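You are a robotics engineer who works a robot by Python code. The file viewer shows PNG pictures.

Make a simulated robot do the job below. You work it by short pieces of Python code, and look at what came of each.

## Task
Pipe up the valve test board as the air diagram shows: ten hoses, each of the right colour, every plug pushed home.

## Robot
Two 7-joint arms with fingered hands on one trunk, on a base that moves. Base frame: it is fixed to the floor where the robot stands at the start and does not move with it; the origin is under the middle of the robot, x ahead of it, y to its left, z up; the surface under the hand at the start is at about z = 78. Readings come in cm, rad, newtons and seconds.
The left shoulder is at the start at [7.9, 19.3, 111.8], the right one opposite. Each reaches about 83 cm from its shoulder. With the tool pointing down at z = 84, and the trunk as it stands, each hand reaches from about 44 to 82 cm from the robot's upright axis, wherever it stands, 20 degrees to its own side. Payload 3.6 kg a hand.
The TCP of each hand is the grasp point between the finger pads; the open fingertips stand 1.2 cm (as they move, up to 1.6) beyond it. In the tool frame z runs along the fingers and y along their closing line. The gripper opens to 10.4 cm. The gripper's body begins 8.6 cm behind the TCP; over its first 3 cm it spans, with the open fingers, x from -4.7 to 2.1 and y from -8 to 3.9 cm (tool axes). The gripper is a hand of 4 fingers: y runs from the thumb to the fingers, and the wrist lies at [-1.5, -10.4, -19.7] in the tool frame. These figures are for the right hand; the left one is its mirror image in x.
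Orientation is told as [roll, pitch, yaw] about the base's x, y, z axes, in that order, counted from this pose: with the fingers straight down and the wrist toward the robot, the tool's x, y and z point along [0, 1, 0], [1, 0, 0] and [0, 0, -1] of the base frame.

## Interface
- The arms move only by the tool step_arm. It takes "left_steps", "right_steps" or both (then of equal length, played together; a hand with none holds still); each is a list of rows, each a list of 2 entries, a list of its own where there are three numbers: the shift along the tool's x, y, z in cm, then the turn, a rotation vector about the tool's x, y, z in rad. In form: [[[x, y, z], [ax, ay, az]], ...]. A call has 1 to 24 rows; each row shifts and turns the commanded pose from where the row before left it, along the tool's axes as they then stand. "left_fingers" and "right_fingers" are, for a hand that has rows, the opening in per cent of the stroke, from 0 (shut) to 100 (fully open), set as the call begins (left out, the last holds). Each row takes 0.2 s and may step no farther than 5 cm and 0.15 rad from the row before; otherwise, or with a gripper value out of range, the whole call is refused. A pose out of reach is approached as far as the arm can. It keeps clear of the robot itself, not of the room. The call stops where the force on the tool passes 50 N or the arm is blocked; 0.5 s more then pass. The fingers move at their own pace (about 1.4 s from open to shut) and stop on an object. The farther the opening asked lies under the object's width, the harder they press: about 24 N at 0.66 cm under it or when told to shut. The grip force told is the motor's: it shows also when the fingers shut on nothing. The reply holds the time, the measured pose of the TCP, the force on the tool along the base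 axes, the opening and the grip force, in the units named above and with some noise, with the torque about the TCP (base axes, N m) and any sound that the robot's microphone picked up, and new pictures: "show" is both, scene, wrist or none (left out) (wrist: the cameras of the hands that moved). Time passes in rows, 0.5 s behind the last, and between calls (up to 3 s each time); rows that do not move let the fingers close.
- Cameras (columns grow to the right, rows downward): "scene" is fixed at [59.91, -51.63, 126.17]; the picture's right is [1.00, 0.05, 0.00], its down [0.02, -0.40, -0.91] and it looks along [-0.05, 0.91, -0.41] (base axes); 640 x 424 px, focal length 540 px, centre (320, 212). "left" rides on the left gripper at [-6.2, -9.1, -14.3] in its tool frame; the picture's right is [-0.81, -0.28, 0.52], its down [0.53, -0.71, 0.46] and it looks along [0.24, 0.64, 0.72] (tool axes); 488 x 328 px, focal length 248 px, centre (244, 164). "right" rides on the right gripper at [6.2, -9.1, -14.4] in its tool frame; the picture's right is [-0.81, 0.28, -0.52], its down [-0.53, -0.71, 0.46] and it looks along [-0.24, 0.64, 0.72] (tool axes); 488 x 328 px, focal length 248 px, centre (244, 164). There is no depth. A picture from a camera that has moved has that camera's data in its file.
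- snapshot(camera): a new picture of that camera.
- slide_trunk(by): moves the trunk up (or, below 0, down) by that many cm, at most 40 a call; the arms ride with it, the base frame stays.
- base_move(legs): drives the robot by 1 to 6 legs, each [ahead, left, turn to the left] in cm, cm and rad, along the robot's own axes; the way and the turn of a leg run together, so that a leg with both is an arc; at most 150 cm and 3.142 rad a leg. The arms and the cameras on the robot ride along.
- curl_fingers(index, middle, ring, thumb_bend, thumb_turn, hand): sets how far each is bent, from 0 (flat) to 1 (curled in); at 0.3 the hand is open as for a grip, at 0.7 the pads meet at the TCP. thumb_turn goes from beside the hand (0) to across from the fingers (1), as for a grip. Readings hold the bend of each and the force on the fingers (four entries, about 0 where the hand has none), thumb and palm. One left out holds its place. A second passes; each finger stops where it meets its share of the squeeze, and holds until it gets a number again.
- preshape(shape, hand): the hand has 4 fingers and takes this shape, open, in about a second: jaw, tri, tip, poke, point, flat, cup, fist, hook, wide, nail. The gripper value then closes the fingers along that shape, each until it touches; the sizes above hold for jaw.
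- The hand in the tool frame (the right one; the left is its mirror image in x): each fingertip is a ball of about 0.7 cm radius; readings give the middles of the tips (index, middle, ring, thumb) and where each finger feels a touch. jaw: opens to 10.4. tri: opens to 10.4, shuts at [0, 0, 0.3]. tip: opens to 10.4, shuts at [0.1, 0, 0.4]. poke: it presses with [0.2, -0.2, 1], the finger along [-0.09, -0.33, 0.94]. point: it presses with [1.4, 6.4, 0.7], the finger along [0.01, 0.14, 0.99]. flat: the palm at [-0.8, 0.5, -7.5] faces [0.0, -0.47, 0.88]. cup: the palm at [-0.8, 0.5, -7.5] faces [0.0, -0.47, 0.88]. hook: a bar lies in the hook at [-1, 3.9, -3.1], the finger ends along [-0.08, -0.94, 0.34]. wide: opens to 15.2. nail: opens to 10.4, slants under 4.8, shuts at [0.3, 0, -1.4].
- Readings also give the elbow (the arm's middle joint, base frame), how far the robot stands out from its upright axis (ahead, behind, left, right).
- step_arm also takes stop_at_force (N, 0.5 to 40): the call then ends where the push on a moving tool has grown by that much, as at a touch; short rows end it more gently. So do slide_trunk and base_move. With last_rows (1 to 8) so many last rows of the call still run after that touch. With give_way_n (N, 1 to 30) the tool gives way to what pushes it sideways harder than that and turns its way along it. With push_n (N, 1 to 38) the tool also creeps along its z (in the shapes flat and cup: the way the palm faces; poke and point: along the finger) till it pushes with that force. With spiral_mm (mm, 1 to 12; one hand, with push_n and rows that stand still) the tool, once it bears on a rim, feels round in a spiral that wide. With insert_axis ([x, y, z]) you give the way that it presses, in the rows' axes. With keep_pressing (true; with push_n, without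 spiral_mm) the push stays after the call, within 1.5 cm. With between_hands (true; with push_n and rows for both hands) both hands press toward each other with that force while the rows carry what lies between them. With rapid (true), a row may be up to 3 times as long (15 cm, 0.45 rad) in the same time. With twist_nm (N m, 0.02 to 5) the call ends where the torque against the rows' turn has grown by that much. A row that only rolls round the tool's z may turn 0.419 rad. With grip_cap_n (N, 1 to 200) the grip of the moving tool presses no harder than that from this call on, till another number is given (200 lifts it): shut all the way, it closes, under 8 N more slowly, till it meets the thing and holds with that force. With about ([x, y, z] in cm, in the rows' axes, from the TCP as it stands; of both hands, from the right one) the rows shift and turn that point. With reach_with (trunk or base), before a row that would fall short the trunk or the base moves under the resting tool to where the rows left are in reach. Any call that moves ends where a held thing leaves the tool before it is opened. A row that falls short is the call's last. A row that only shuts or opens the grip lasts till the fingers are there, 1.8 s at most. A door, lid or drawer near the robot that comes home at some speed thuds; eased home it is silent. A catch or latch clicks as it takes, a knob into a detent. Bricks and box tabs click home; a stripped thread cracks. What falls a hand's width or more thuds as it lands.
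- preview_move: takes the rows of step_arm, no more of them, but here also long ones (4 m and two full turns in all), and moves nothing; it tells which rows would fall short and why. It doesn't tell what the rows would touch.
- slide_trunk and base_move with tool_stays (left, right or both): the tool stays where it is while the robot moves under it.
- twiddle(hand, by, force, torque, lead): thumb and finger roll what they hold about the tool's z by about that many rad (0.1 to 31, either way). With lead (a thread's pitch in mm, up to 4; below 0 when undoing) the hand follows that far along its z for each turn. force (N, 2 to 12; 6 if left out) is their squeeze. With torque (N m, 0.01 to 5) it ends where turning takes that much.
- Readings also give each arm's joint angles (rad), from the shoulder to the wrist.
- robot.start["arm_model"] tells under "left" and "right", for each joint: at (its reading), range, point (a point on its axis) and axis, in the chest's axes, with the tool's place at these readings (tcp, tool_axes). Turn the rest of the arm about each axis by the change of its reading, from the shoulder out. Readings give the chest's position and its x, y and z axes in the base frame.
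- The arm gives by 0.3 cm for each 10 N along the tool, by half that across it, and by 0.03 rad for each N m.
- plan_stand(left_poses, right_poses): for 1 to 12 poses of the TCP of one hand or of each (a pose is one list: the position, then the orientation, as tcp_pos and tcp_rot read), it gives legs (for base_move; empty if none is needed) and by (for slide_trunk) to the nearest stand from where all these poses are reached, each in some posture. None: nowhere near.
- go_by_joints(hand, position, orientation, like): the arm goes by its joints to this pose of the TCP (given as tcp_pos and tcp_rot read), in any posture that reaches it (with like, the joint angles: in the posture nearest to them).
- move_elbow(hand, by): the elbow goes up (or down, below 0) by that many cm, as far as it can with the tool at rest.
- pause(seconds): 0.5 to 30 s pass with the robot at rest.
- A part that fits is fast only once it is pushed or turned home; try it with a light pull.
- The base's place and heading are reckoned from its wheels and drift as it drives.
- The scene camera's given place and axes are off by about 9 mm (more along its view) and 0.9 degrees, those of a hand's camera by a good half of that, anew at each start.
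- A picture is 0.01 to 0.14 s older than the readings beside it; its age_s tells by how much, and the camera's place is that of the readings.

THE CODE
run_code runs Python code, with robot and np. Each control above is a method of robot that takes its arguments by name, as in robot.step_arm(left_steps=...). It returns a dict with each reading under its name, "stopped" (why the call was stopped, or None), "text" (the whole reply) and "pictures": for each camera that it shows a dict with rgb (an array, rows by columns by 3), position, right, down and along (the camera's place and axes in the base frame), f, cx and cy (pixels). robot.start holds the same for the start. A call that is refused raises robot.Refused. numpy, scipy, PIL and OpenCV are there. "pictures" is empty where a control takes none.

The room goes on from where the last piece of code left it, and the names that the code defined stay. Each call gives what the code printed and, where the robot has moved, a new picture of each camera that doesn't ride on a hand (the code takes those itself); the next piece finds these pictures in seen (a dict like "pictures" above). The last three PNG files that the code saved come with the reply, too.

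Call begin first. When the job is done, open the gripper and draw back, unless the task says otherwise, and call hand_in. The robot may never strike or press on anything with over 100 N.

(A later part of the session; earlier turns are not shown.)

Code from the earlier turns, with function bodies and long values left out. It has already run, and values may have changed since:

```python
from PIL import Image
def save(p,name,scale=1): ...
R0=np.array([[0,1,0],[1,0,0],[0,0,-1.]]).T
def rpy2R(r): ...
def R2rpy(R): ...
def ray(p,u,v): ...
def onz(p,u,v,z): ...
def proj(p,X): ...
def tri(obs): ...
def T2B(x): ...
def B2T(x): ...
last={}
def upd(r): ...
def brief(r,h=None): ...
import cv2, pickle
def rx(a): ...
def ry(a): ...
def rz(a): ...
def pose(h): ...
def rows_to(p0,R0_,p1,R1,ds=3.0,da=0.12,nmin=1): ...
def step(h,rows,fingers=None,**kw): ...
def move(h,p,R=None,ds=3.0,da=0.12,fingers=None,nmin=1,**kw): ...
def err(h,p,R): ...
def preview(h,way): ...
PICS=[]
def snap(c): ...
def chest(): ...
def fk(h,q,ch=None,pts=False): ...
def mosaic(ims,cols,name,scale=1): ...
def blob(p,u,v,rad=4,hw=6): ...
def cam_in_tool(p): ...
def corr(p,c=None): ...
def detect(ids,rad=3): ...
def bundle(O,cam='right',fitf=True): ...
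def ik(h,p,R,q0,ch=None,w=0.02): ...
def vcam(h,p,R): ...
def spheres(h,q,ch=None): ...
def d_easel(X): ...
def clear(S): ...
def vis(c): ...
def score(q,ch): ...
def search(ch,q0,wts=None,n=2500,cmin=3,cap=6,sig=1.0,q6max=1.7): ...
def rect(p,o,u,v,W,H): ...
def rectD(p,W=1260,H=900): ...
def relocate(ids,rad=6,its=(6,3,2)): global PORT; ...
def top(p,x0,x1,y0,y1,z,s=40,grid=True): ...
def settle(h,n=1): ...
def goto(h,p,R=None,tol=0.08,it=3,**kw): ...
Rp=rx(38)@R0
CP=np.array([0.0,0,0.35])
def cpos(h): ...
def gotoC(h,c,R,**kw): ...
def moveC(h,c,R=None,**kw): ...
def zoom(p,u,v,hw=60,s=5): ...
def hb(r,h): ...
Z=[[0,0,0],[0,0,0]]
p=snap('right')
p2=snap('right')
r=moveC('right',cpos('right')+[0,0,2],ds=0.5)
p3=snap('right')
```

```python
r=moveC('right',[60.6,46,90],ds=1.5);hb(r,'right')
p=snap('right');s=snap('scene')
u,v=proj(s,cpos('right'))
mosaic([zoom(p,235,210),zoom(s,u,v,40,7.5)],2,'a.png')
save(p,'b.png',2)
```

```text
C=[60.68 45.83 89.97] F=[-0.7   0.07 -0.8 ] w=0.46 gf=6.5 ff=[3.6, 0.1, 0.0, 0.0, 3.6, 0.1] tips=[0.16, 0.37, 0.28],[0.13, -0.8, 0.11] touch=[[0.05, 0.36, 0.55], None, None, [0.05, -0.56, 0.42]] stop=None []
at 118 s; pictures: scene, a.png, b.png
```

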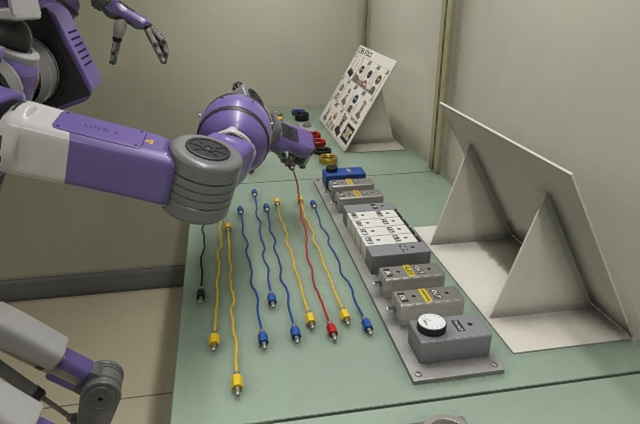

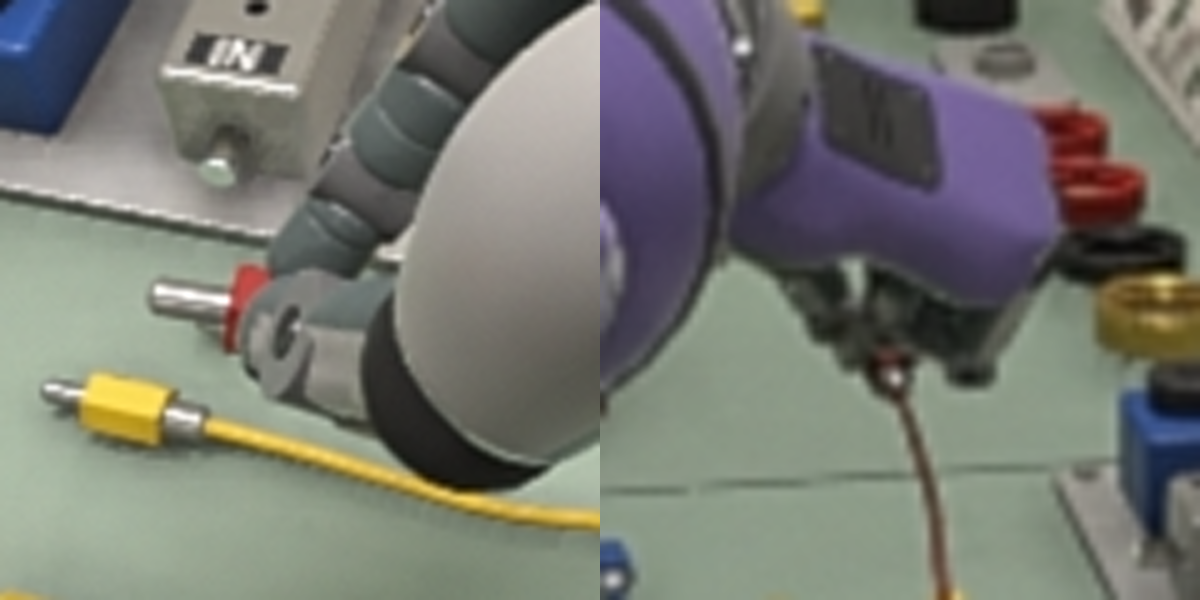

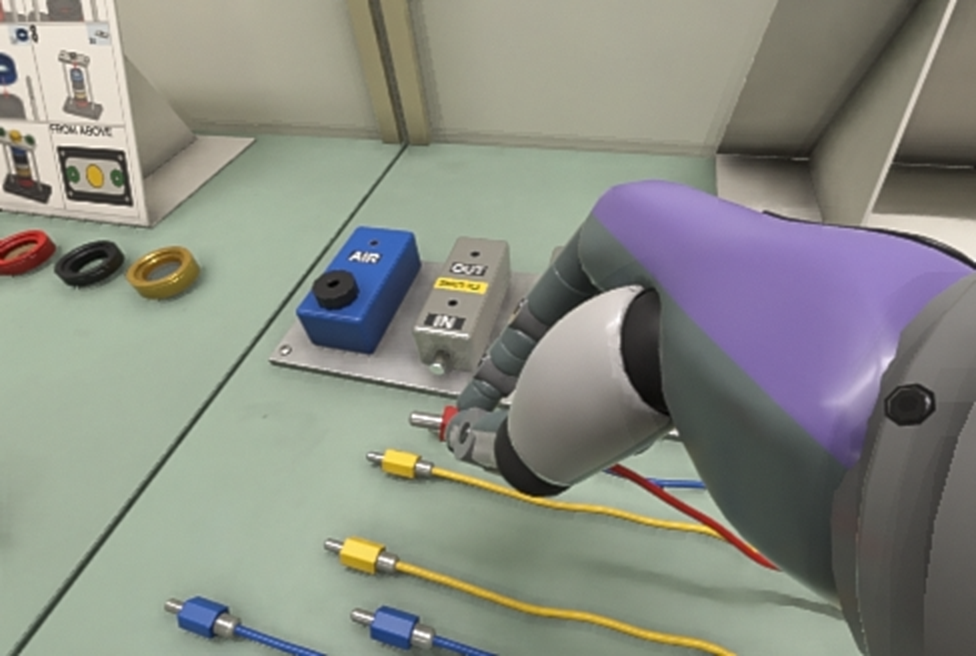

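```python
r=upd(robot.preshape(shape='tip',hand='left'))
n0=len(PICS)
for pp,RR in [([60,66,98],R0),([64,60,92],rx(-35)@R0),([66,58,91],rx(-60)@R0)]:
    print(preview('left',[(pp,RR)]))
    r=goto('left',pp,RR,fingers=30);brief(r,'left');snap('left')
ims=[]
for p in PICS[n0:]:
    u,v=proj(p,cpos('right'));ims.append(zoom(p,u,v,40,7))
mosaic(ims,3,'a.png');mosaic([p['rgb'] for p in PICS[n0:]],3,'b.png',1.2)
```

```text
every row is in reach
left fingertips at the last pose, as now bent (base frame): [[48.6, 79.3, 97.6], [42.5, 78.9, 102.5], [41.6, 80.3, 103.0], [37.2, 76.7, 97.7]]
t=124.0 stopped=None
 left: T=[59.94 65.98 98.11] rot=[ 0.   -0.01  0.24] F=[-0.05 -0.19  0.2 ] w=3.1 gf=0.1 q=[-0.84  1.75  1.53  1.77  1.38 -1.1   0.42]
every row is in reach
left fingertips at the last pose, as now bent (base frame): [[50.5, 73.6, 91.6], [47.0, 76.6, 95.2], [46.3, 78.2, 95.0], [46.0, 72.6, 91.7]]
t=127.7 stopped=None
 left: T=[63.8  60.08 91.82] rot=[-0.6   0.01  0.23] F=[ 0.61 -0.04  0.5 ] w=3.1 gf=0.0 q=[-0.94  1.87  1.27  1.44  2.23 -0.67  0.01]
left hand would fall short: row 1 (row 1: joint 1, 5 at its end (1 is at the shoulder); short by 0.6 cm and 0.087 rad; another posture of the arm reaches the last pose; with reach_with the robot looks for a place from which the rows are in reach)
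left fingertips at the last pose, as now bent (base frame): [[53.1, 72.0, 90.9], [49.4, 76.1, 92.6], [48.7, 77.5, 91.6], [48.6, 71.0, 90.9]]
t=130.1 stopped=None
 left: T=[65.74 58.18 91.46] rot=[-0.97  0.01  0.24] F=[-0.91 -1.63 -0.1 ] w=3.1 gf=0.1 q=[-1.17  1.97  1.37  1.19  2.86 -0.78 -0.36]
at 130 s; pictures: scene, a.png, b.png
```

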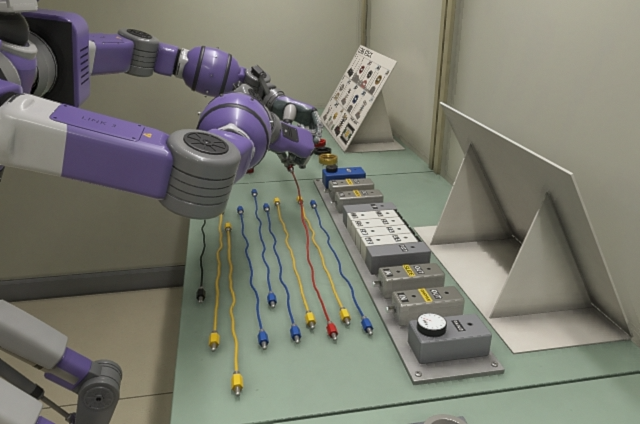

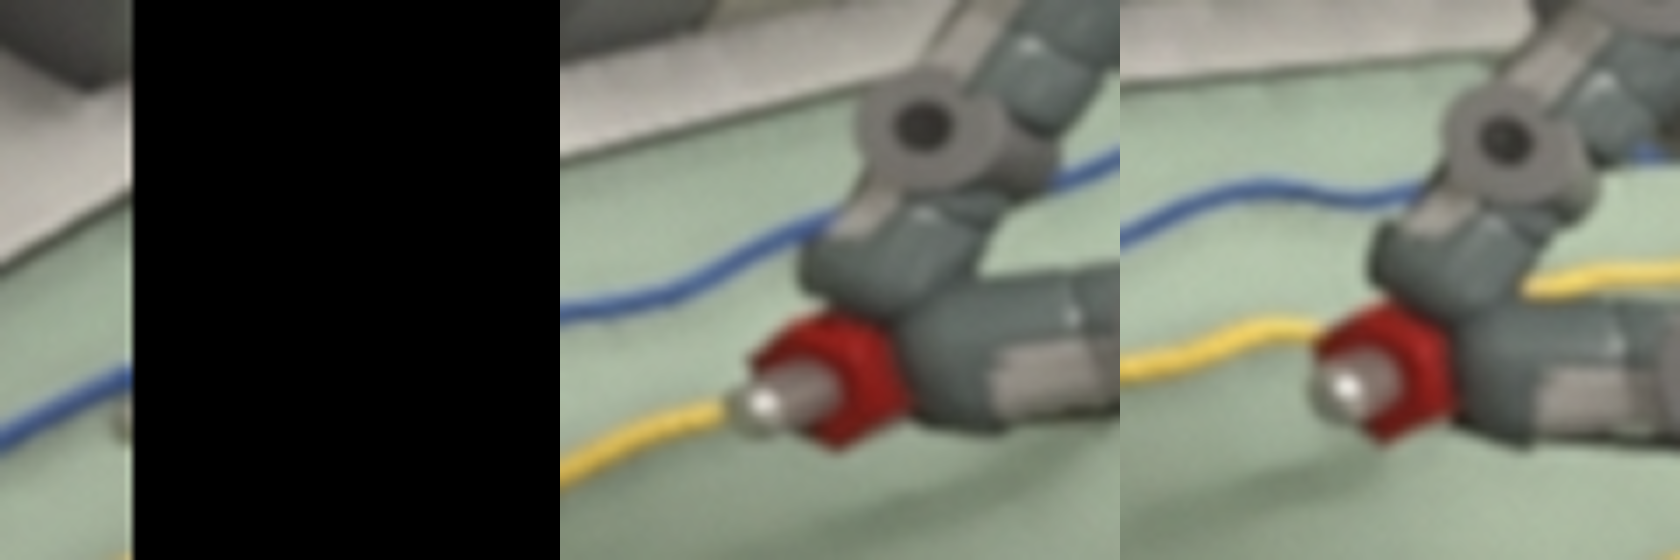

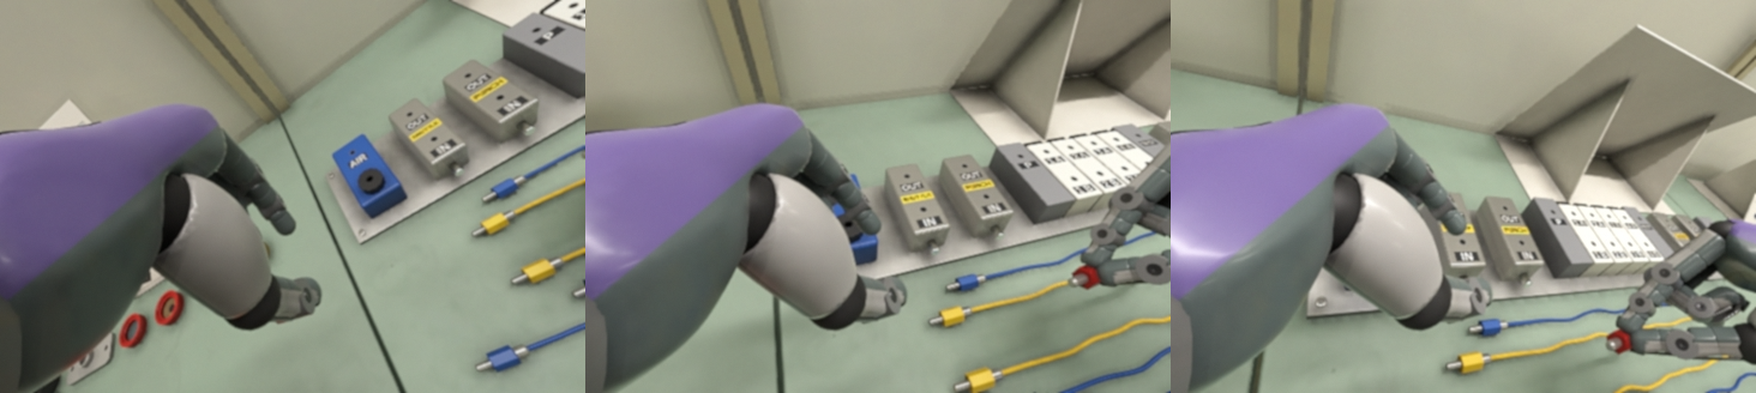

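```python
r=moveC('right',[60.6,49.5,80.2],ds=1.5);hb(r,'right')
r=moveC('right',[60.6,49.5,78.8],ds=0.2,stop_at_force=2);hb(r,'right')
r=step('right',[Z]*3,24,grip_cap_n=200);hb(r,'right')
r=goto('left',[66,62,85],rx(-52)@R0);brief(r,'left')
def both():
    a=snap('right');b=snap('left');u,v=proj(corr(b),cpos('right'))
    return [zoom(a,235,210,40,5),zoom(b,u,v,40,5)]
ims=both()
r=moveC('right',[60.6,49.5,78.55],ds=0.2);r=settle('right',3);hb(r,'right')
ims+=both()
r=step('right',[Z]*3,0,grip_cap_n=6);hb(r,'right')
ims+=both()
mosaic(ims[0::2]+ims[1::2],3,'a.png')
```

```text
C=[60.7  49.51 80.15] F=[ 0.66 -0.26 -0.3 ] w=0.12 gf=7.3 ff=[3.7, 0.0, 0.1, 0.0, 3.9, 0.1] tips=[0.16, 0.26, 0.28],[0.06, -0.8, 0.19] touch=[[-0.23, 0.21, 0.86], None, None, [-0.42, -0.69, 0.75]] stop=None []
STOPPED stopped in row 5 (right hand): the force on the tool changed by as much as was asked; the commanded pose now lies on the row's line, as far along as the tool got
C=[60.57 49.54 79.68] F=[-0.89 -0.71  0.6 ] w=0.01 gf=8.5 ff=[5.8, 0.0, 0.1, 0.0, 6.1, 0.0] tips=[0.33, 0.14, 0.32],[0.08, -0.71, 0.23] touch=[[-0.12, 0.24, 0.78], None, None, [-0.14, -0.7, 0.8]] stop=stopped in row 5 (right hand): the force on the tool changed by as much as was asked; the commanded pose now lies on the row's line, as far along as the tool got []
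C=[60.57 49.57 79.69] F=[-0.71  0.48 -0.9 ] w=2.43 gf=0.1 ff=[0.1, 0.1, 0.0, 0.0, 0.0, 0.0] tips=[-0.03, 1.96, 0.37],[0.0, -2.0, 0.33] touch=None stop=None []
t=137.1 stopped=None
 left: T=[65.73 59.99 88.79] rot=[-0.92  0.02  0.24] F=[ 0.58 -0.14  0.3 ] w=3.1 gf=0.0 q=[-1.18  1.98  1.36  1.12  2.85 -0.8  -0.41]
C=[60.64 49.47 78.83] F=[-0.14 -0.17  5.  ] w=2.36 gf=0.1 ff=[2.0, 0.1, 0.0, 0.0, 2.6, 0.1] tips=[0.05, 1.73, 0.46],[0.16, -1.89, 0.21] touch=[[-0.53, 1.94, 1.2], None, None, [-0.47, -2.03, 1.2]] stop=None []
C=[60.67 49.54 78.83] F=[ 0.19 -0.05  4.4 ] w=0.84 gf=6.0 ff=[5.6, 0.1, 0.0, 0.0, 5.5, 0.0] tips=[0.18, 1.01, 0.38],[0.13, -1.23, 0.29] touch=[[-0.14, 0.82, 0.75], None, None, [-0.14, -0.99, 0.69]] stop=None []
at 141 s; pictures: scene, a.png
```

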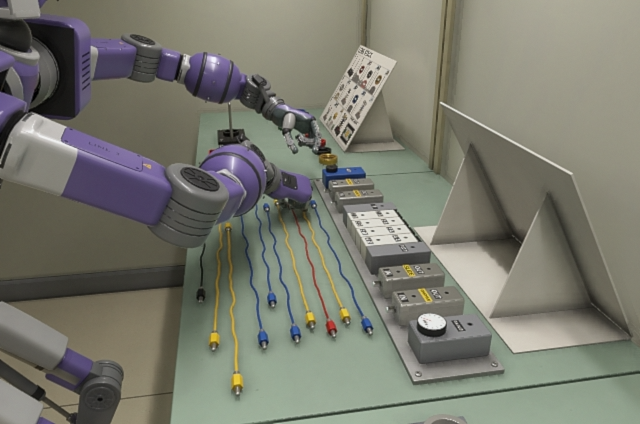

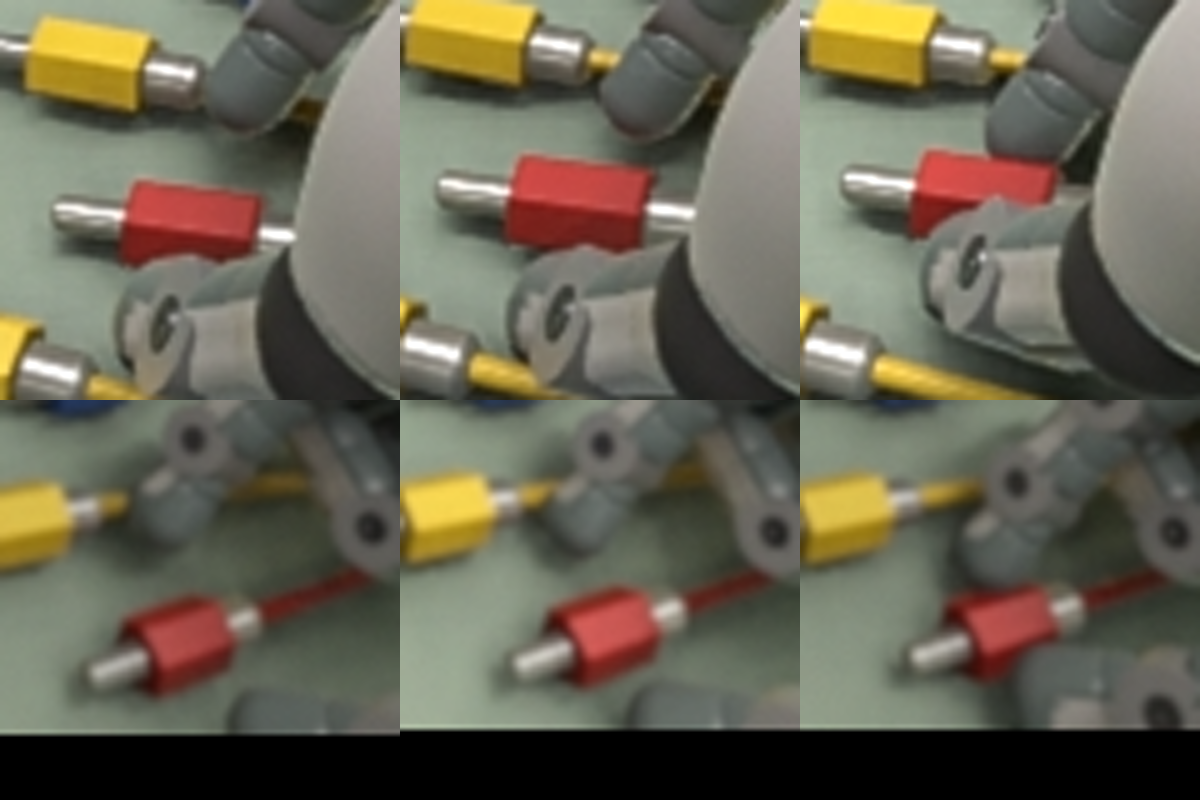

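```python
ims=[]
for g in [12,24]:
    r=step('right',[Z]*3,0,grip_cap_n=g);hb(r,'right');ims+=both()
r=moveC('right',cpos('right')+[0,0,0.8],ds=0.2);hb(r,'right');ims+=both()
r=upd(robot.pause(seconds=3));hb(r,'right');ims+=both()
mosaic(ims[0::2]+ims[1::2],4,'a.png')
```

```text
C=[60.76 49.6  78.96] F=[ 2.14 -0.51  3.8 ] w=0.72 gf=12.2 ff=[11.4, 0.1, 0.1, 0.0, 10.8, 0.1] tips=[0.12, 0.93, 0.41],[0.15, -1.22, 0.26] touch=[[-0.12, 0.6, 0.57], None, None, [-0.02, -0.66, 0.48]] stop=None []
C=[60.73 49.56 78.89] F=[-0.3   0.48  5.3 ] w=0.63 gf=24.5 ff=[22.1, 0.0, 0.0, 0.0, 20.7, 0.0] tips=[0.1, 0.91, 0.42],[0.09, -1.01, 0.17] touch=[[0.02, 0.61, 0.44], None, None, [-0.04, -0.69, 0.44]] stop=None []
C=[60.72 49.41 79.66] F=[ 0.81 -0.5   4.7 ] w=0.6 gf=5.4 ff=[0.0, 0.1, 0.0, 0.0, 5.2, 0.0] tips=[0.21, 0.69, 0.27],[0.31, -0.7, 0.16] touch=[None, None, None, [-0.1, -0.48, 0.67]] stop=None []
C=[60.7  49.4  79.67] F=[ 0.15 -0.24  4.1 ] w=0.46 gf=5.3 ff=[0.0, 0.0, 0.0, 0.0, 6.5, 0.1] tips=[0.16, 0.55, 0.26],[0.31, -0.7, 0.16] touch=[None, None, None, [-0.15, -0.44, 0.76]] stop=None []
at 147 s; pictures: scene, a.png
```

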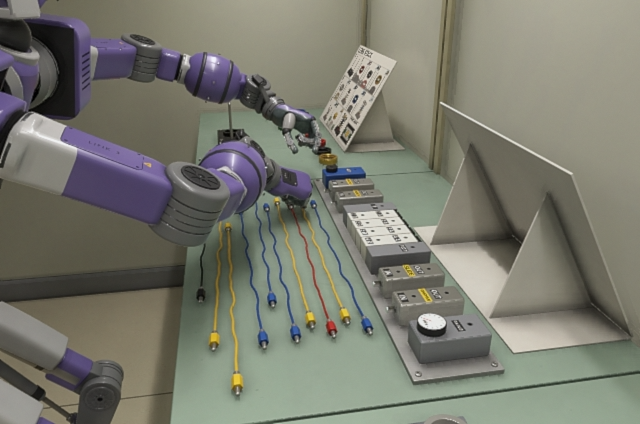

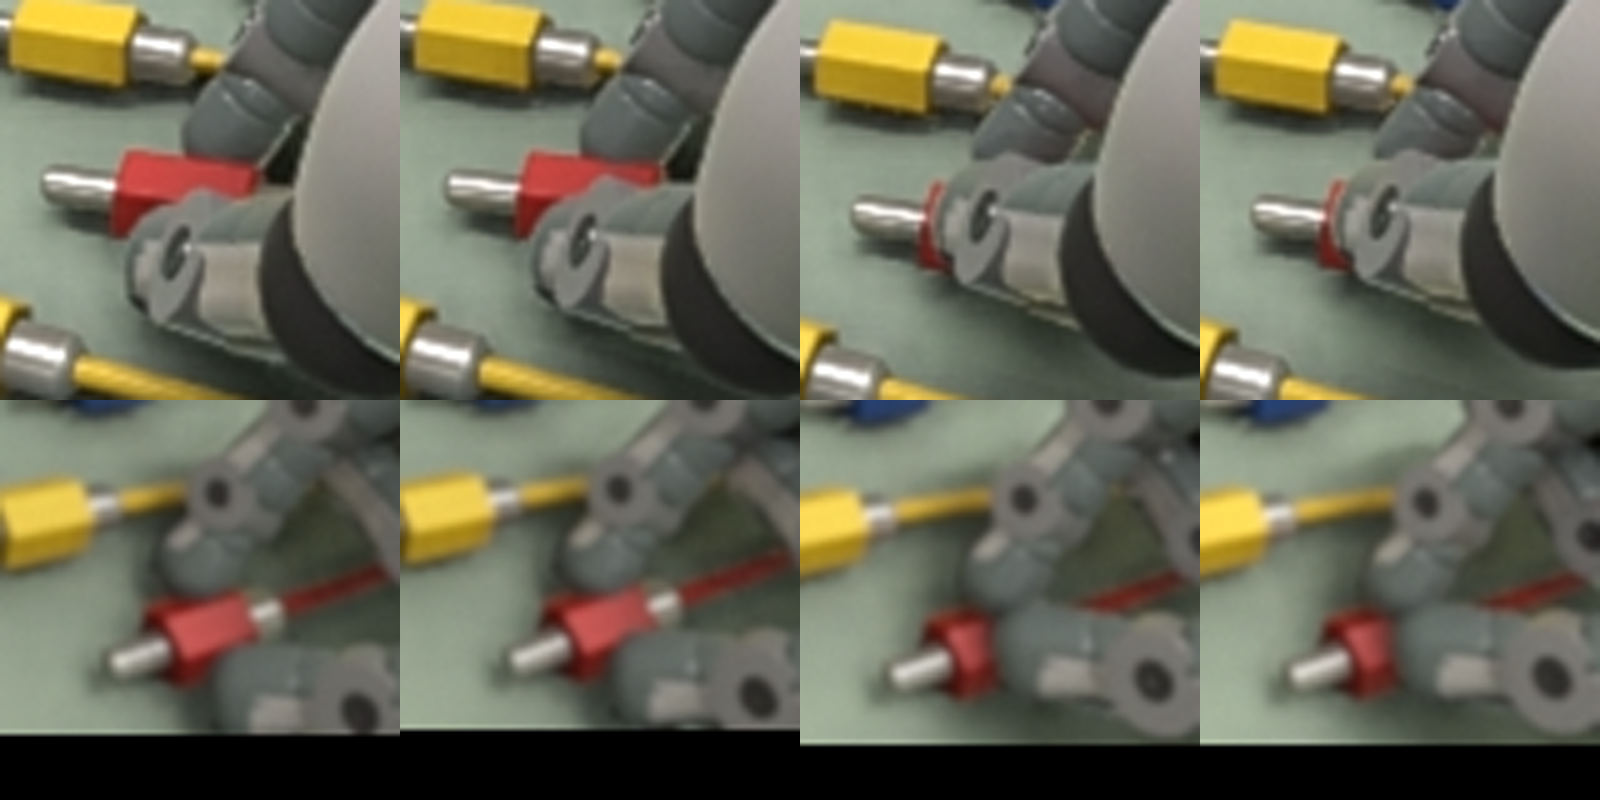

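```python
r=step('right',[Z]*2,26,grip_cap_n=200)
r=moveC('right',[60.6,49.5,84],ds=1.5)
r=goto('left',[68,64,92],rx(-45)@R0);brief(r,'left')
r=goto('right',[60.6,45,84],R0);p=snap('right')
Image.fromarray(top(p,55,68,44,57,78.62,50)).save('a.png')
r=upd(robot.preshape(shape='nail',hand='right'));r=step('right',[Z]*3,25);hb(r,'right')
r=upd(robot.pause(seconds=1));hb(r,'right')
```

```text
t=151.6 stopped=None
 left: T=[68.08 64.02 92.  ] rot=[-0.79  0.    0.23] F=[0.21 0.46 0.  ] w=3.1 gf=0.2 q=[-1.05  2.05  1.31  0.94  2.72 -0.92 -0.36]
C=[60.71 44.84 83.6 ] F=[ 0.49 -0.12  0.6 ] w=2.6 gf=0.1 ff=[0.1, 0.1, 0.0, 0.0, 0.0, 0.0] tips=[0.21, 1.92, -1.36],[0.2, -2.15, -1.54] touch=None stop=None []
C=[60.71 44.84 83.6 ] F=[ 0.05 -0.63  0.1 ] w=2.6 gf=0.1 ff=[0.1, 0.1, 0.1, 0.1, 0.0, 0.0] tips=[0.21, 1.92, -1.36],[0.2, -2.15, -1.54] touch=None stop=None []
at 159 s; pictures: scene, a.png
```

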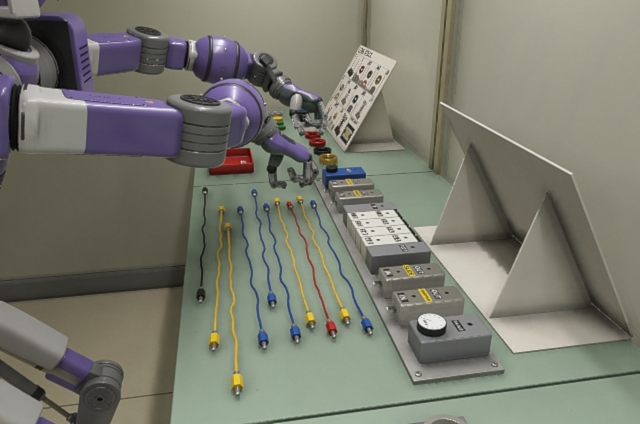

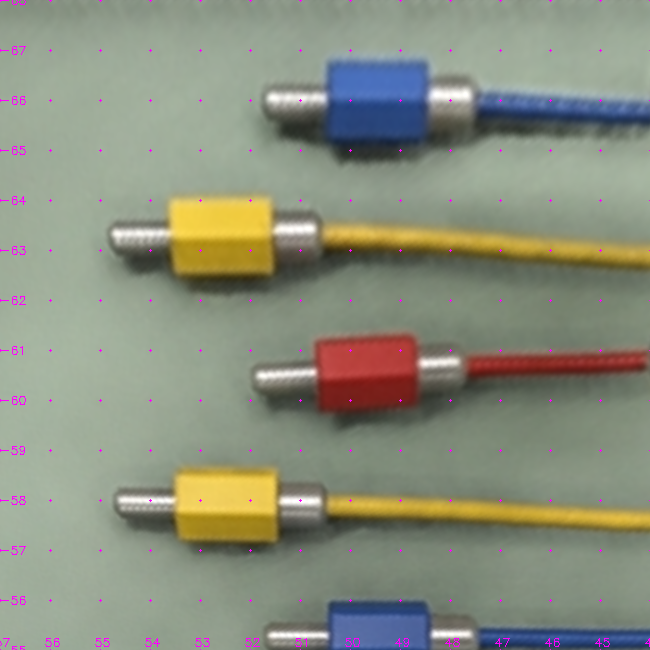

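```python
r=goto('right',[60.6,47,85],R0)
r=upd(robot.preshape(shape='tip',hand='right'));r=step('right',[Z]*3,34);r=step('right',[Z]*3,24);r=upd(robot.pause(seconds=1));hb(r,'right')
Rv=rz(4)@R0
r=gotoC('right',[60.55,49.6,80.3],Rv)
r=moveC('right',[60.55,49.6,78.4],ds=0.2,stop_at_force=3);hb(r,'right')
r=moveC('right',[60.55,49.6,78.55],ds=0.2);r=settle('right',2);hb(r,'right')
ims=both()
r=step('right',[Z]*3,0,grip_cap_n=10);hb(r,'right');ims+=both()
r=moveC('right',cpos('right')+[0,0,0.8],ds=0.2);hb(r,'right');ims+=both()
r=upd(robot.pause(seconds=3));hb(r,'right');ims+=both()
mosaic(ims[0::2]+ims[1::2],4,'a.png')
```

```text
C=[60.49 47.02 84.51] F=[ 0.1  -0.44  0.1 ] w=2.63 gf=0.1 ff=[0.1, 0.0, 0.0, 0.0, 0.1, 0.0] tips=[-0.03, 1.86, 0.4],[0.01, -1.99, 0.35] touch=None stop=None []
STOPPED stopped in row 10 (right hand): the force on the tool changed by as much as was asked; the commanded pose now lies on the row's line, as far along as the tool got
C=[60.48 49.63 78.85] F=[0.89 1.12 1.8 ] w=2.46 gf=0.1 ff=[0.0, 0.0, 0.0, 0.0, 1.4, 0.1] tips=[-0.03, 1.86, 0.4],[0.01, -1.99, 0.35] touch=[None, None, None, [0.39, -2.35, 1.32]] stop=stopped in row 10 (right hand): the force on the tool changed by as much as was asked; the commanded pose now lies on the row's line, as far along as the tool got []
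C=[60.6  49.58 78.76] F=[-0.05 -0.19  5.6 ] w=2.22 gf=0.5 ff=[3.1, 0.0, 0.0, 0.1, 2.9, 0.1] tips=[0.05, 1.46, 0.31],[-0.08, -1.74, 0.18] touch=[[0.41, 1.57, 1.17], None, None, [0.42, -2.05, 1.06]] stop=None []
C=[60.59 49.61 78.77] F=[-0.09 -0.39  5.9 ] w=1.56 gf=5.5 ff=[5.1, 0.0, 0.0, 0.0, 5.2, 0.0] tips=[0.1, 1.16, 0.31],[0.04, -1.3, 0.21] touch=[[0.25, 0.92, 0.7], None, None, [0.03, -0.97, 0.68]] stop=None []
C=[60.46 49.51 79.37] F=[ 0.48  0.3  -0.2 ] w=1.22 gf=4.7 ff=[1.1, 0.0, 0.0, 0.0, 1.4, 0.0] tips=[0.07, 0.77, 0.31],[0.06, -0.97, 0.22] touch=[[0.14, 0.42, 0.48], None, None, [0.09, -0.53, 0.48]] stop=None []
C=[60.46 49.52 79.37] F=[ 0.13 -0.75  0.1 ] w=1.21 gf=4.8 ff=[1.7, 0.0, 0.0, 0.0, 1.7, 0.0] tips=[0.07, 0.77, 0.31],[0.13, -0.87, 0.14] touch=[[0.04, 0.36, 0.4], None, None, [0.1, -0.44, 0.41]] stop=None []
at 179 s; pictures: scene, a.png
```

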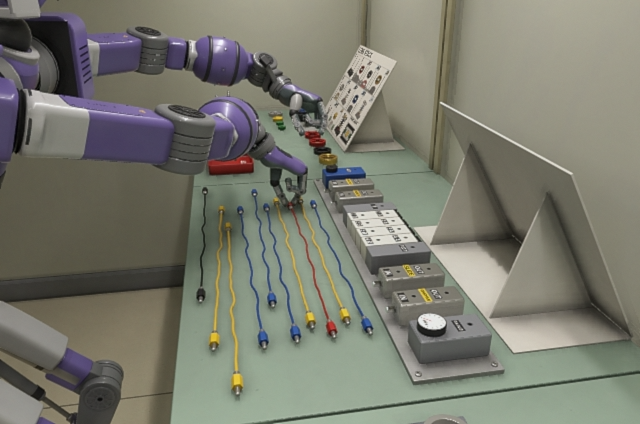

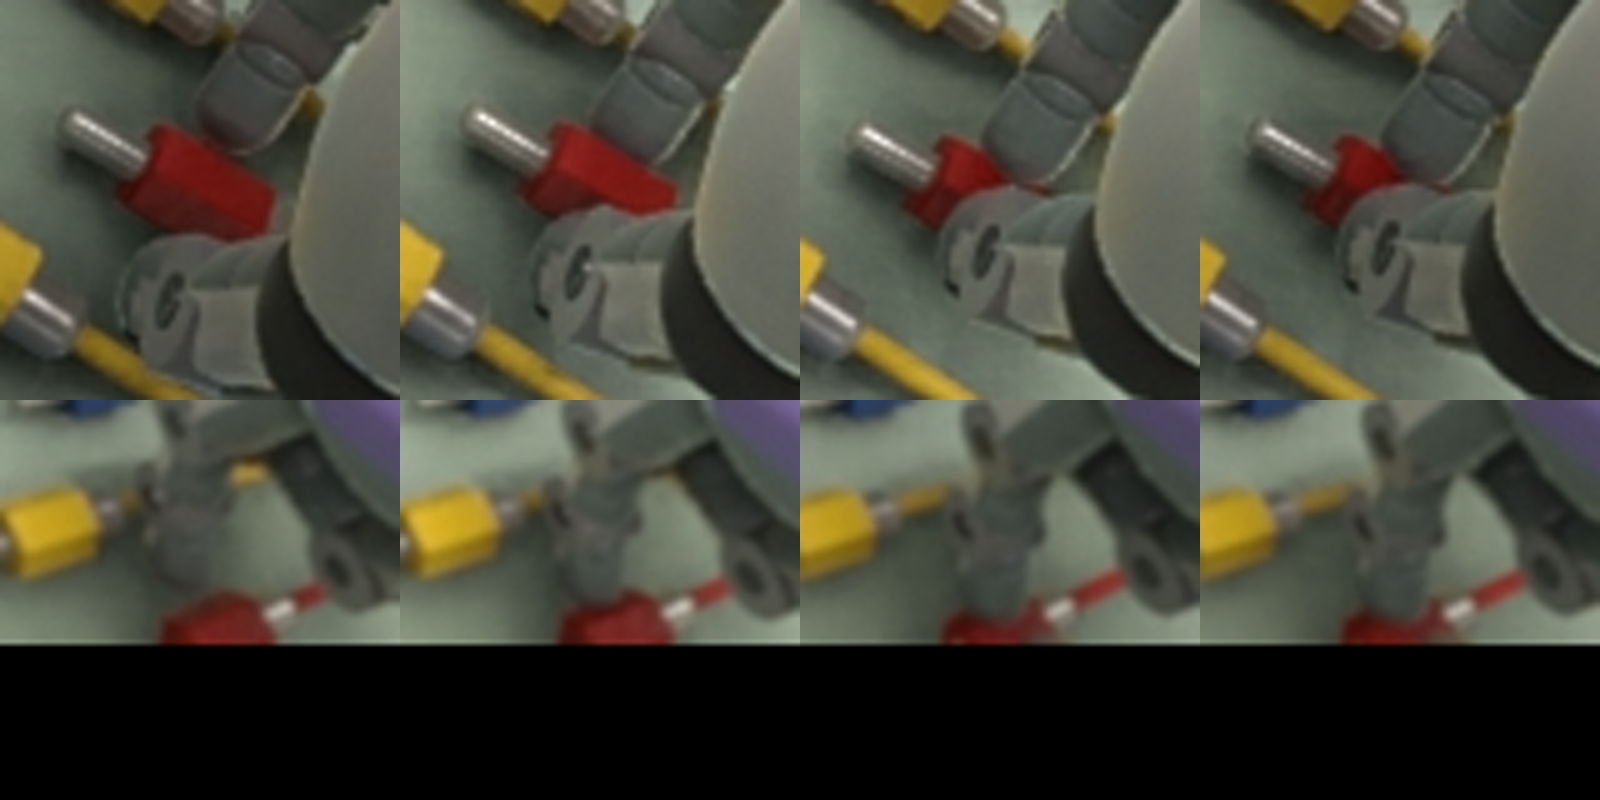

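```python
r=moveC('right',cpos('right')-[0,0,0.4],ds=0.2,stop_at_force=2)
r=step('right',[Z]*2,26,grip_cap_n=200)
r=moveC('right',[60.6,49.5,85],ds=1.5)
r=goto('left',[60,74,94],rx(-45)@R0);brief(r,'left')
r=goto('right',[53,54,84],R0);p=snap('right')
r=upd(robot.preshape(shape='nail',hand='right'));r=step('right',[Z]*3,24);r=upd(robot.pause(seconds=1));hb(r,'right')
Image.fromarray(top(p,47,60,52,65,78.62,50)).save('a.png')
b=snap('left');save(b,'b.png',2.5)
```

```text
STOPPED stopped in row 3 (right hand): the force on the tool changed by as much as was asked; the commanded pose now lies on the row's line, as far along as the tool got
t=186.7 stopped=None
 left: T=[59.95 74.12 93.96] rot=[-0.79 -0.01  0.23] F=[-0.9   0.53  0.1 ] w=3.1 gf=0.1 q=[-1.02  1.86  1.32  0.83  2.75 -1.18 -0.5 ]
C=[56.4  51.89 84.39] F=[-0.51  0.43 -0.1 ] w=2.51 gf=0.1 ff=[0.0, 0.1, 0.1, 0.0, 0.0, 0.0] tips=[0.2, 1.94, -1.39],[0.15, -2.09, -1.47] touch=None stop=None []
at 193 s; pictures: scene, a.png, b.png
```

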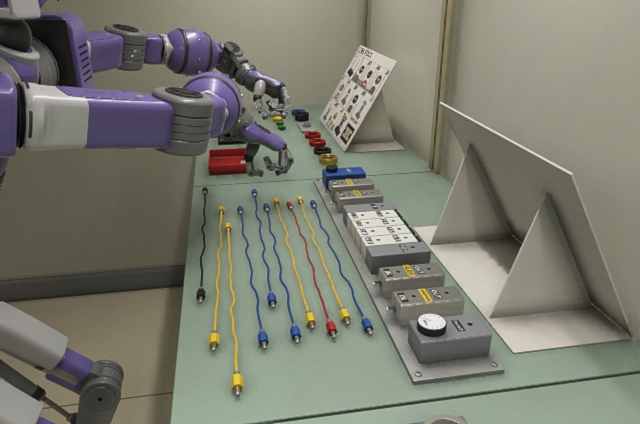

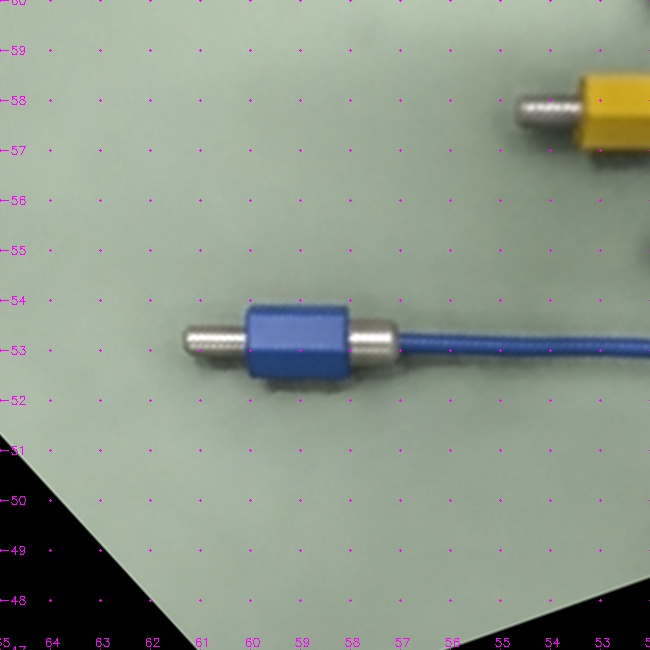

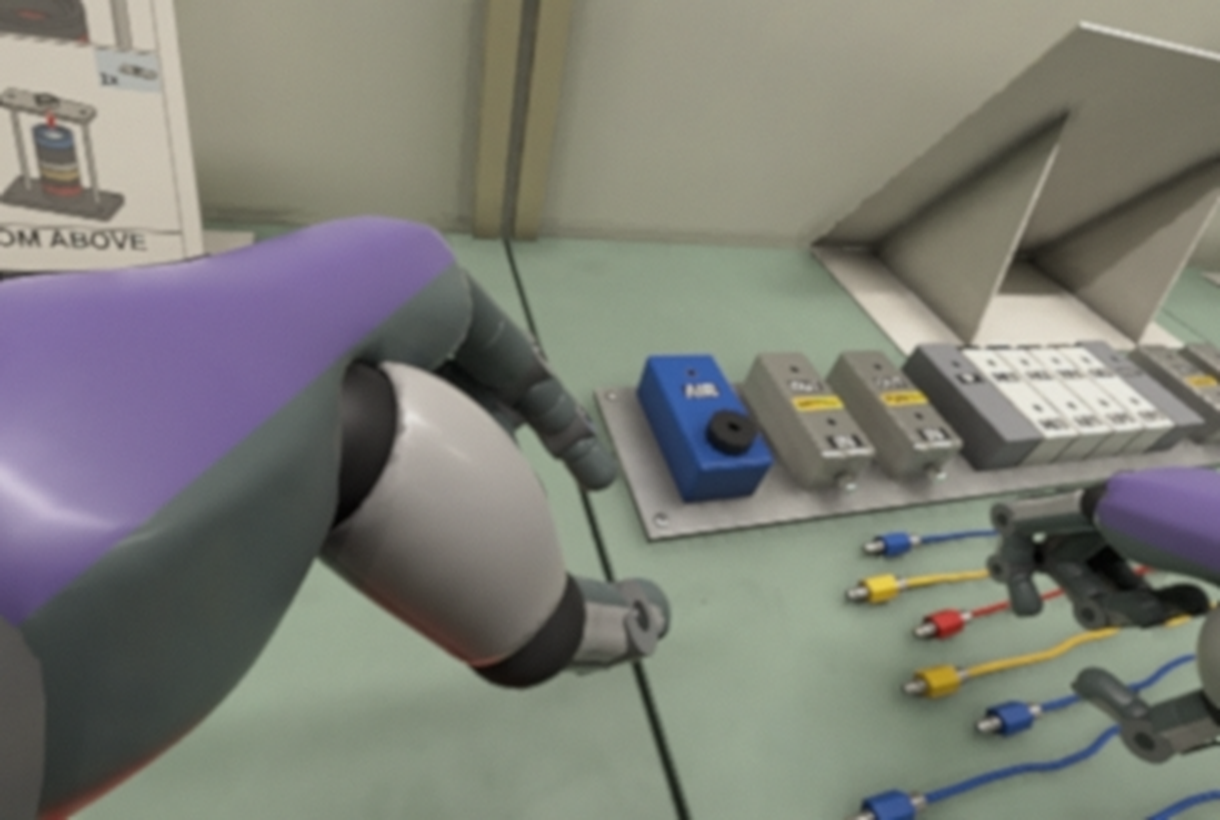

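```python
def goto(h,p,R=None,tol=0.08,it=3,**kw):
    if R is None: R=pose(h)[1]
    r=move(h,p,R,**kw)
    for i in range(it):
        if r['stopped']: break
        e,a=err(h,p,R)
        if np.linalg.norm(e)<tol and np.linalg.norm(a)<0.4: break
        r=move(h,p,R,nmin=1)
    e,a=err(h,p,R)
    if np.linalg.norm(e)>0.4 or np.linalg.norm(a)>2:
        print('SHORT',h,e,a,[l for l in r['text'].split('\n') if 'short' in l])
        raise RuntimeError('short')
    return r
r=goto('right',[56,30,92],R0)
r=goto('right',[47,-12,86],R0);p=snap('right');brief(r,'right')
Image.fromarray(top(p,40,53,-13,0,78.62,50)).save('a.png')
```

```text
t=202.7 stopped=None
 right: T=[ 46.95 -12.15  85.82] rot=[-0.01 -0.01  0.23] F=[-0.41 -0.    0.2 ] w=2.56 gf=0.0 q=[ 1.69  1.76 -1.44  2.27  0.98 -0.78  0.78]
at 203 s; pictures: scene, a.png
```

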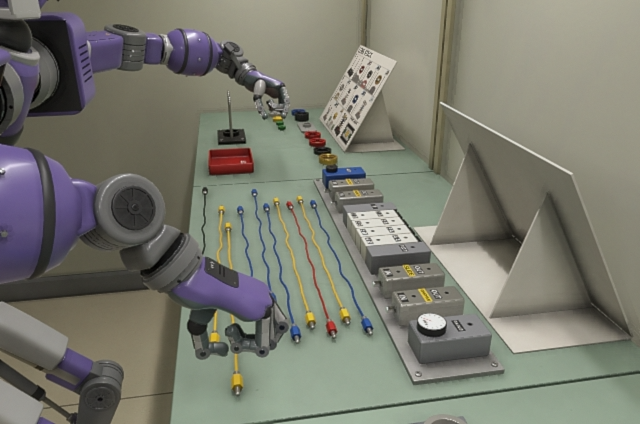

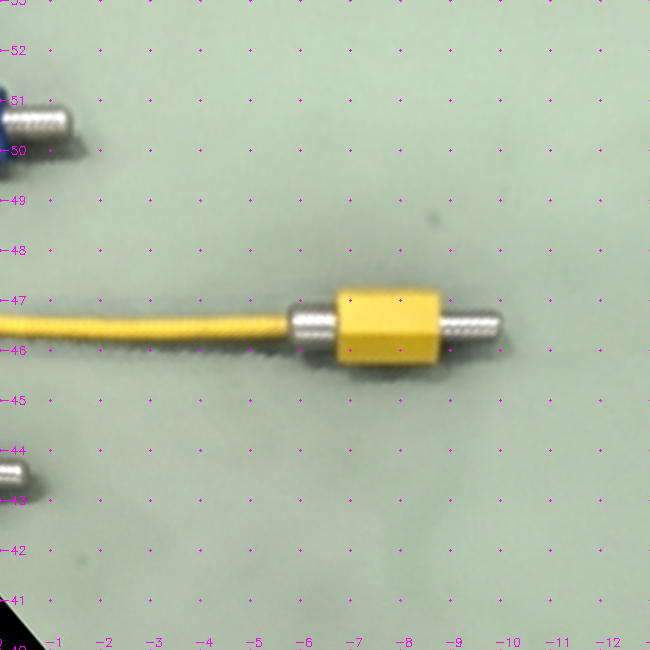

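```python
CP=np.array([0.25,-0.07,-1.45])
def both(h='right',hw=40):
    a=snap(h);b=snap('scene');u,v=proj(corr(b),cpos(h));ua,va=proj(corr(a),cpos(h))
    return [zoom(a,ua,va,hw,200/hw),zoom(b,u,v,40,5)]
r=gotoC('right',[46.47,-7.7,80.6],R0);ims=both()
r=moveC('right',[46.47,-7.7,78.2],ds=0.2,stop_at_force=3);hb(r,'right');ims+=both()
r=step('right',[Z]*3,0,grip_cap_n=5,push_n=3);hb(r,'right');ims+=both()
r=moveC('right',cpos('right')+[0,0,1.6],ds=0.8);hb(r,'right');ims+=both()
r=step('right',[Z]*3,0,grip_cap_n=20);hb(r,'right');ims+=both()
mosaic(ims[0::2]+ims[1::2],5,'a.png',0.9)
```

```text
STOPPED stopped in row 13 (right hand): the force on the tool changed by as much as was asked; the commanded pose now lies on the row's line, as far along as the tool got
C=[46.41 -7.82 78.89] F=[0.34 0.12 1.5 ] w=2.56 gf=0.0 ff=[1.6, 0.1, 0.0, 0.0, 0.0, 0.0] tips=[0.2, 1.9, -1.37],[0.15, -2.09, -1.47] touch=[[0.65, 1.53, -0.66], None, None, None] stop=stopped in row 13 (right hand): the force on the tool changed by as much as was asked; the commanded pose now lies on the row's line, as far along as the tool got []
C=[46.5  -7.85 78.68] F=[-0.23 -0.97  3.8 ] w=1.03 gf=5.0 ff=[7.7, 0.0, 0.0, 0.0, 5.6, 0.1] tips=[0.44, 1.06, -1.47],[0.29, -1.42, -1.44] touch=[[0.54, 0.93, -1.23], None, None, [0.24, -0.9, -1.3]] stop=None []
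C=[46.3  -7.76 80.24] F=[-0.3   0.89  0.8 ] w=0.79 gf=5.1 ff=[4.7, 0.1, 0.1, 0.0, 4.6, 0.0] tips=[0.36, 1.0, -1.26],[0.12, -1.3, -1.57] touch=[[0.33, 0.54, -1.34], None, None, [0.34, -0.79, -1.39]] stop=None []
C=[46.34 -7.78 80.25] F=[-0.1   0.02  0.4 ] w=0.63 gf=20.0 ff=[17.0, 0.0, 0.1, 0.1, 18.5, 0.0] tips=[0.42, 0.87, -1.26],[0.12, -1.3, -1.57] touch=[[0.28, 0.54, -1.17], None, None, [0.31, -0.74, -1.22]] stop=None []
at 213 s; pictures: scene, a.png
```

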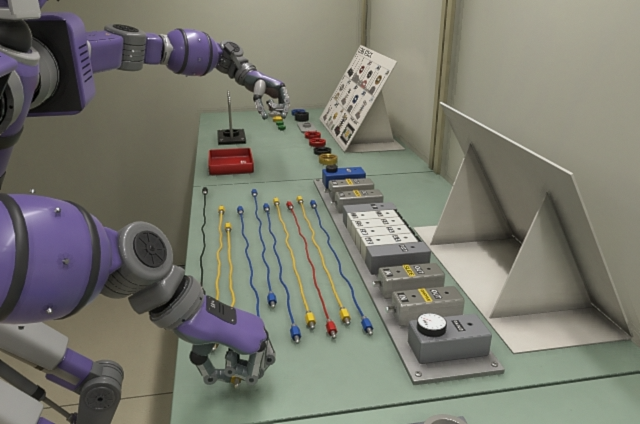

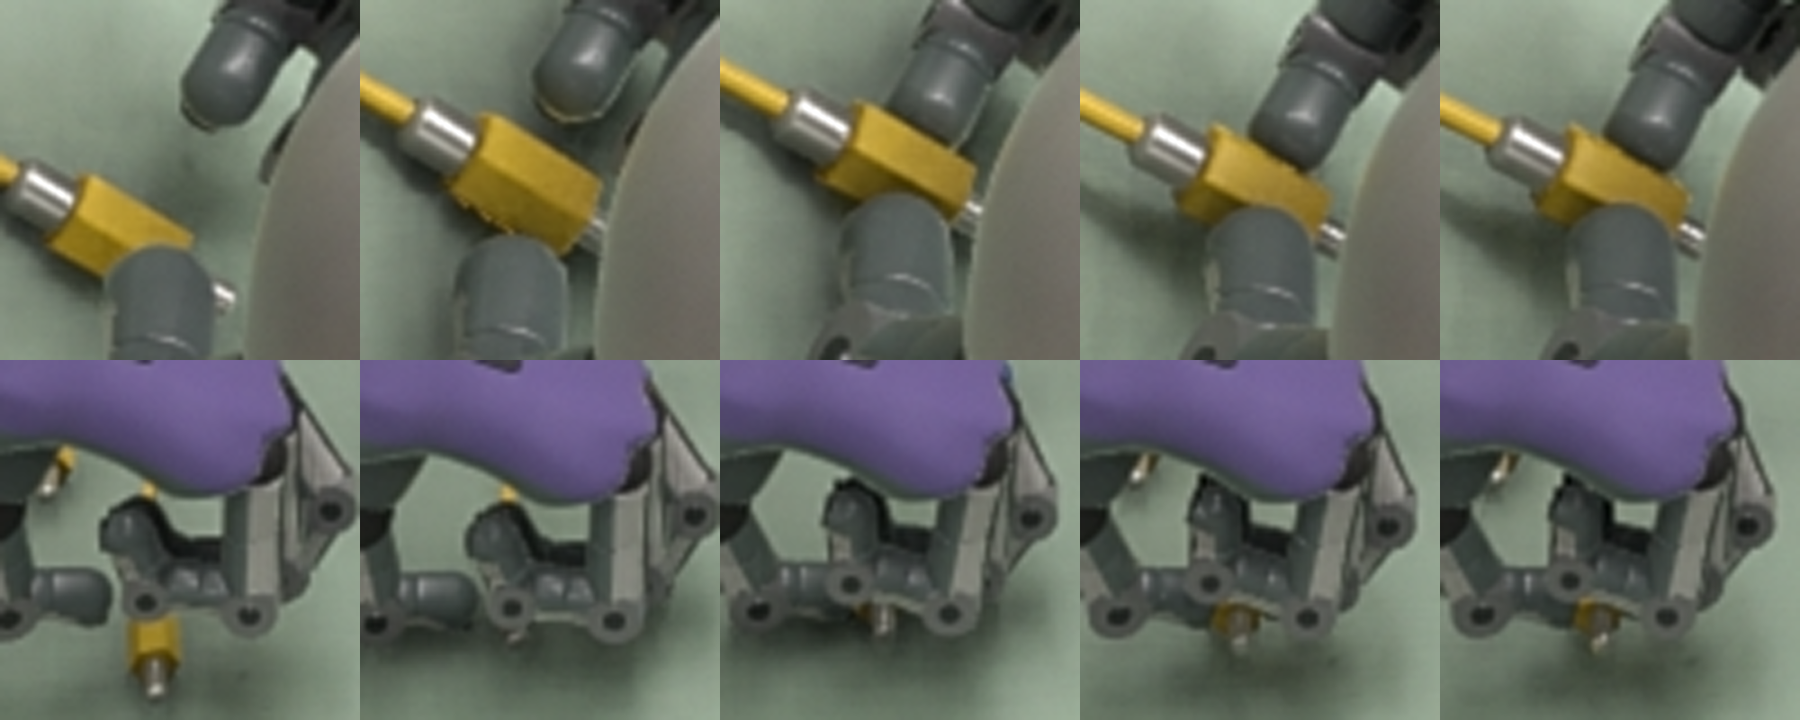

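```python
r=upd(robot.pause(seconds=5));hb(r,'right')
r=moveC('right',[46.45,-7.75,78.5],ds=0.2,stop_at_force=2);hb(r,'right')
r=step('right',[Z]*3,24,grip_cap_n=200)
r=moveC('right',[46.45,-7.75,85],ds=1.5)
r=goto('right',[49,-10,86],R0);p=snap('right')
Image.fromarray(top(p,40,53,-13,0,78.62,50)).save('a.png')
r=upd(robot.preshape(shape='tip',hand='right'));r=step('right',[Z]*3,34);r=step('right',[Z]*3,24)
CP=np.array([0.0,0,0.35])
for a in [55,60,65]:
  for pt in ([46.5,-7.7,79],[55,1.3,79]):
    RR=rx(-a)@R0
    print(a,pt,preview('right',[([52,-5,88],rx(-30)@R0),(np.array(pt)+[0,0,5],RR),(pt,RR)]).split('\n')[0])
    q,e=ik('right',np.array(pt),RR,np.array(last['right_joint angles']));print(q,e,fk('right',q,None,True)[2][[3,5]].tolist())
```

```text
C=[46.33 -7.78 80.24] F=[ 0.12  0.07 -0.6 ] w=0.62 gf=20.2 ff=[17.0, 0.1, 0.0, 0.0, 19.0, 0.1] tips=[0.42, 0.87, -1.26],[0.12, -1.3, -1.57] touch=[[0.45, 0.47, -1.1], None, None, [0.27, -0.82, -1.26]] stop=None []
STOPPED stopped in row 8 (right hand): the force on the tool changed by as much as was asked; the commanded pose now lies on the row's line, as far along as the tool got
C=[46.54 -7.77 78.98] F=[-0.13  0.75  0.7 ] w=0.62 gf=19.8 ff=[17.6, 0.0, 0.0, 0.0, 20.5, 0.0] tips=[0.42, 0.87, -1.26],[0.33, -1.34, -1.41] touch=[[0.42, 0.5, -1.2], None, None, [0.24, -0.83, -1.18]] stop=stopped in row 8 (right hand): the force on the tool changed by as much as was asked; the commanded pose now lies on the row's line, as far along as the tool got []
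55 [46.5, -7.7, 79] every row is in reach
[ 1.51  1.02 -1.72  2.28 -0.02 -1.97  0.97] 4.3426208169978346e-05 [[28.807846412479385, -18.761078445148563, 101.07485406477497], [36.04627236755345, 7.594715188881121, 91.54240237454545]]
55 [55, 1.3, 79] every row is in reach
[ 1.19  0.6  -1.15  1.95 -0.27 -1.98  0.51] 0.0001894475259404089 [[30.970444271472168, -8.962484214060424, 90.97745277311725], [44.54699458359531, 16.596833299147114, 91.54008120484465]]
60 [46.5, -7.7, 79] every row is in reach
[ 0.99  0.94 -1.17  2.24 -0.34 -1.98  0.6 ] 0.0001826340163670673 [[23.674469473138817, -17.236426763414308, 94.12341574720915], [36.046726251617294, 8.631077782223752, 90.15960960012455]]
60 [55, 1.3, 79] every row is in reach
[ 1.12  0.54 -1.1   1.91 -0.42 -1.98  0.4 ] 0.0001415316463903163 [[30.03131576460104, -7.394921415473107, 89.23184932402407], [44.54731212229551, 17.632141882177248, 90.15871680819716]]
65 [46.5, -7.7, 79] every row is in reach
[ 0.88  0.87 -1.07  2.2  -0.5  -1.98  0.46] 0.00014219962401447 [[22.323795602646783, -15.763944328341537, 91.7253619844201], [36.0470737640925, 9.542181387460559, 88.69312983552494]]
65 [55, 1.3, 79] every row is in reach
[ 1.09  0.5  -1.09  1.86 -0.53 -1.98  0.32] 0.00012058121702533929 [[29.598876510778858, -6.242312354352482, 88.28646622999413], [44.54753878076079, 18.542860308697254, 88.69254964863408]]
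at 229 s; pictures: scene, a.png
```

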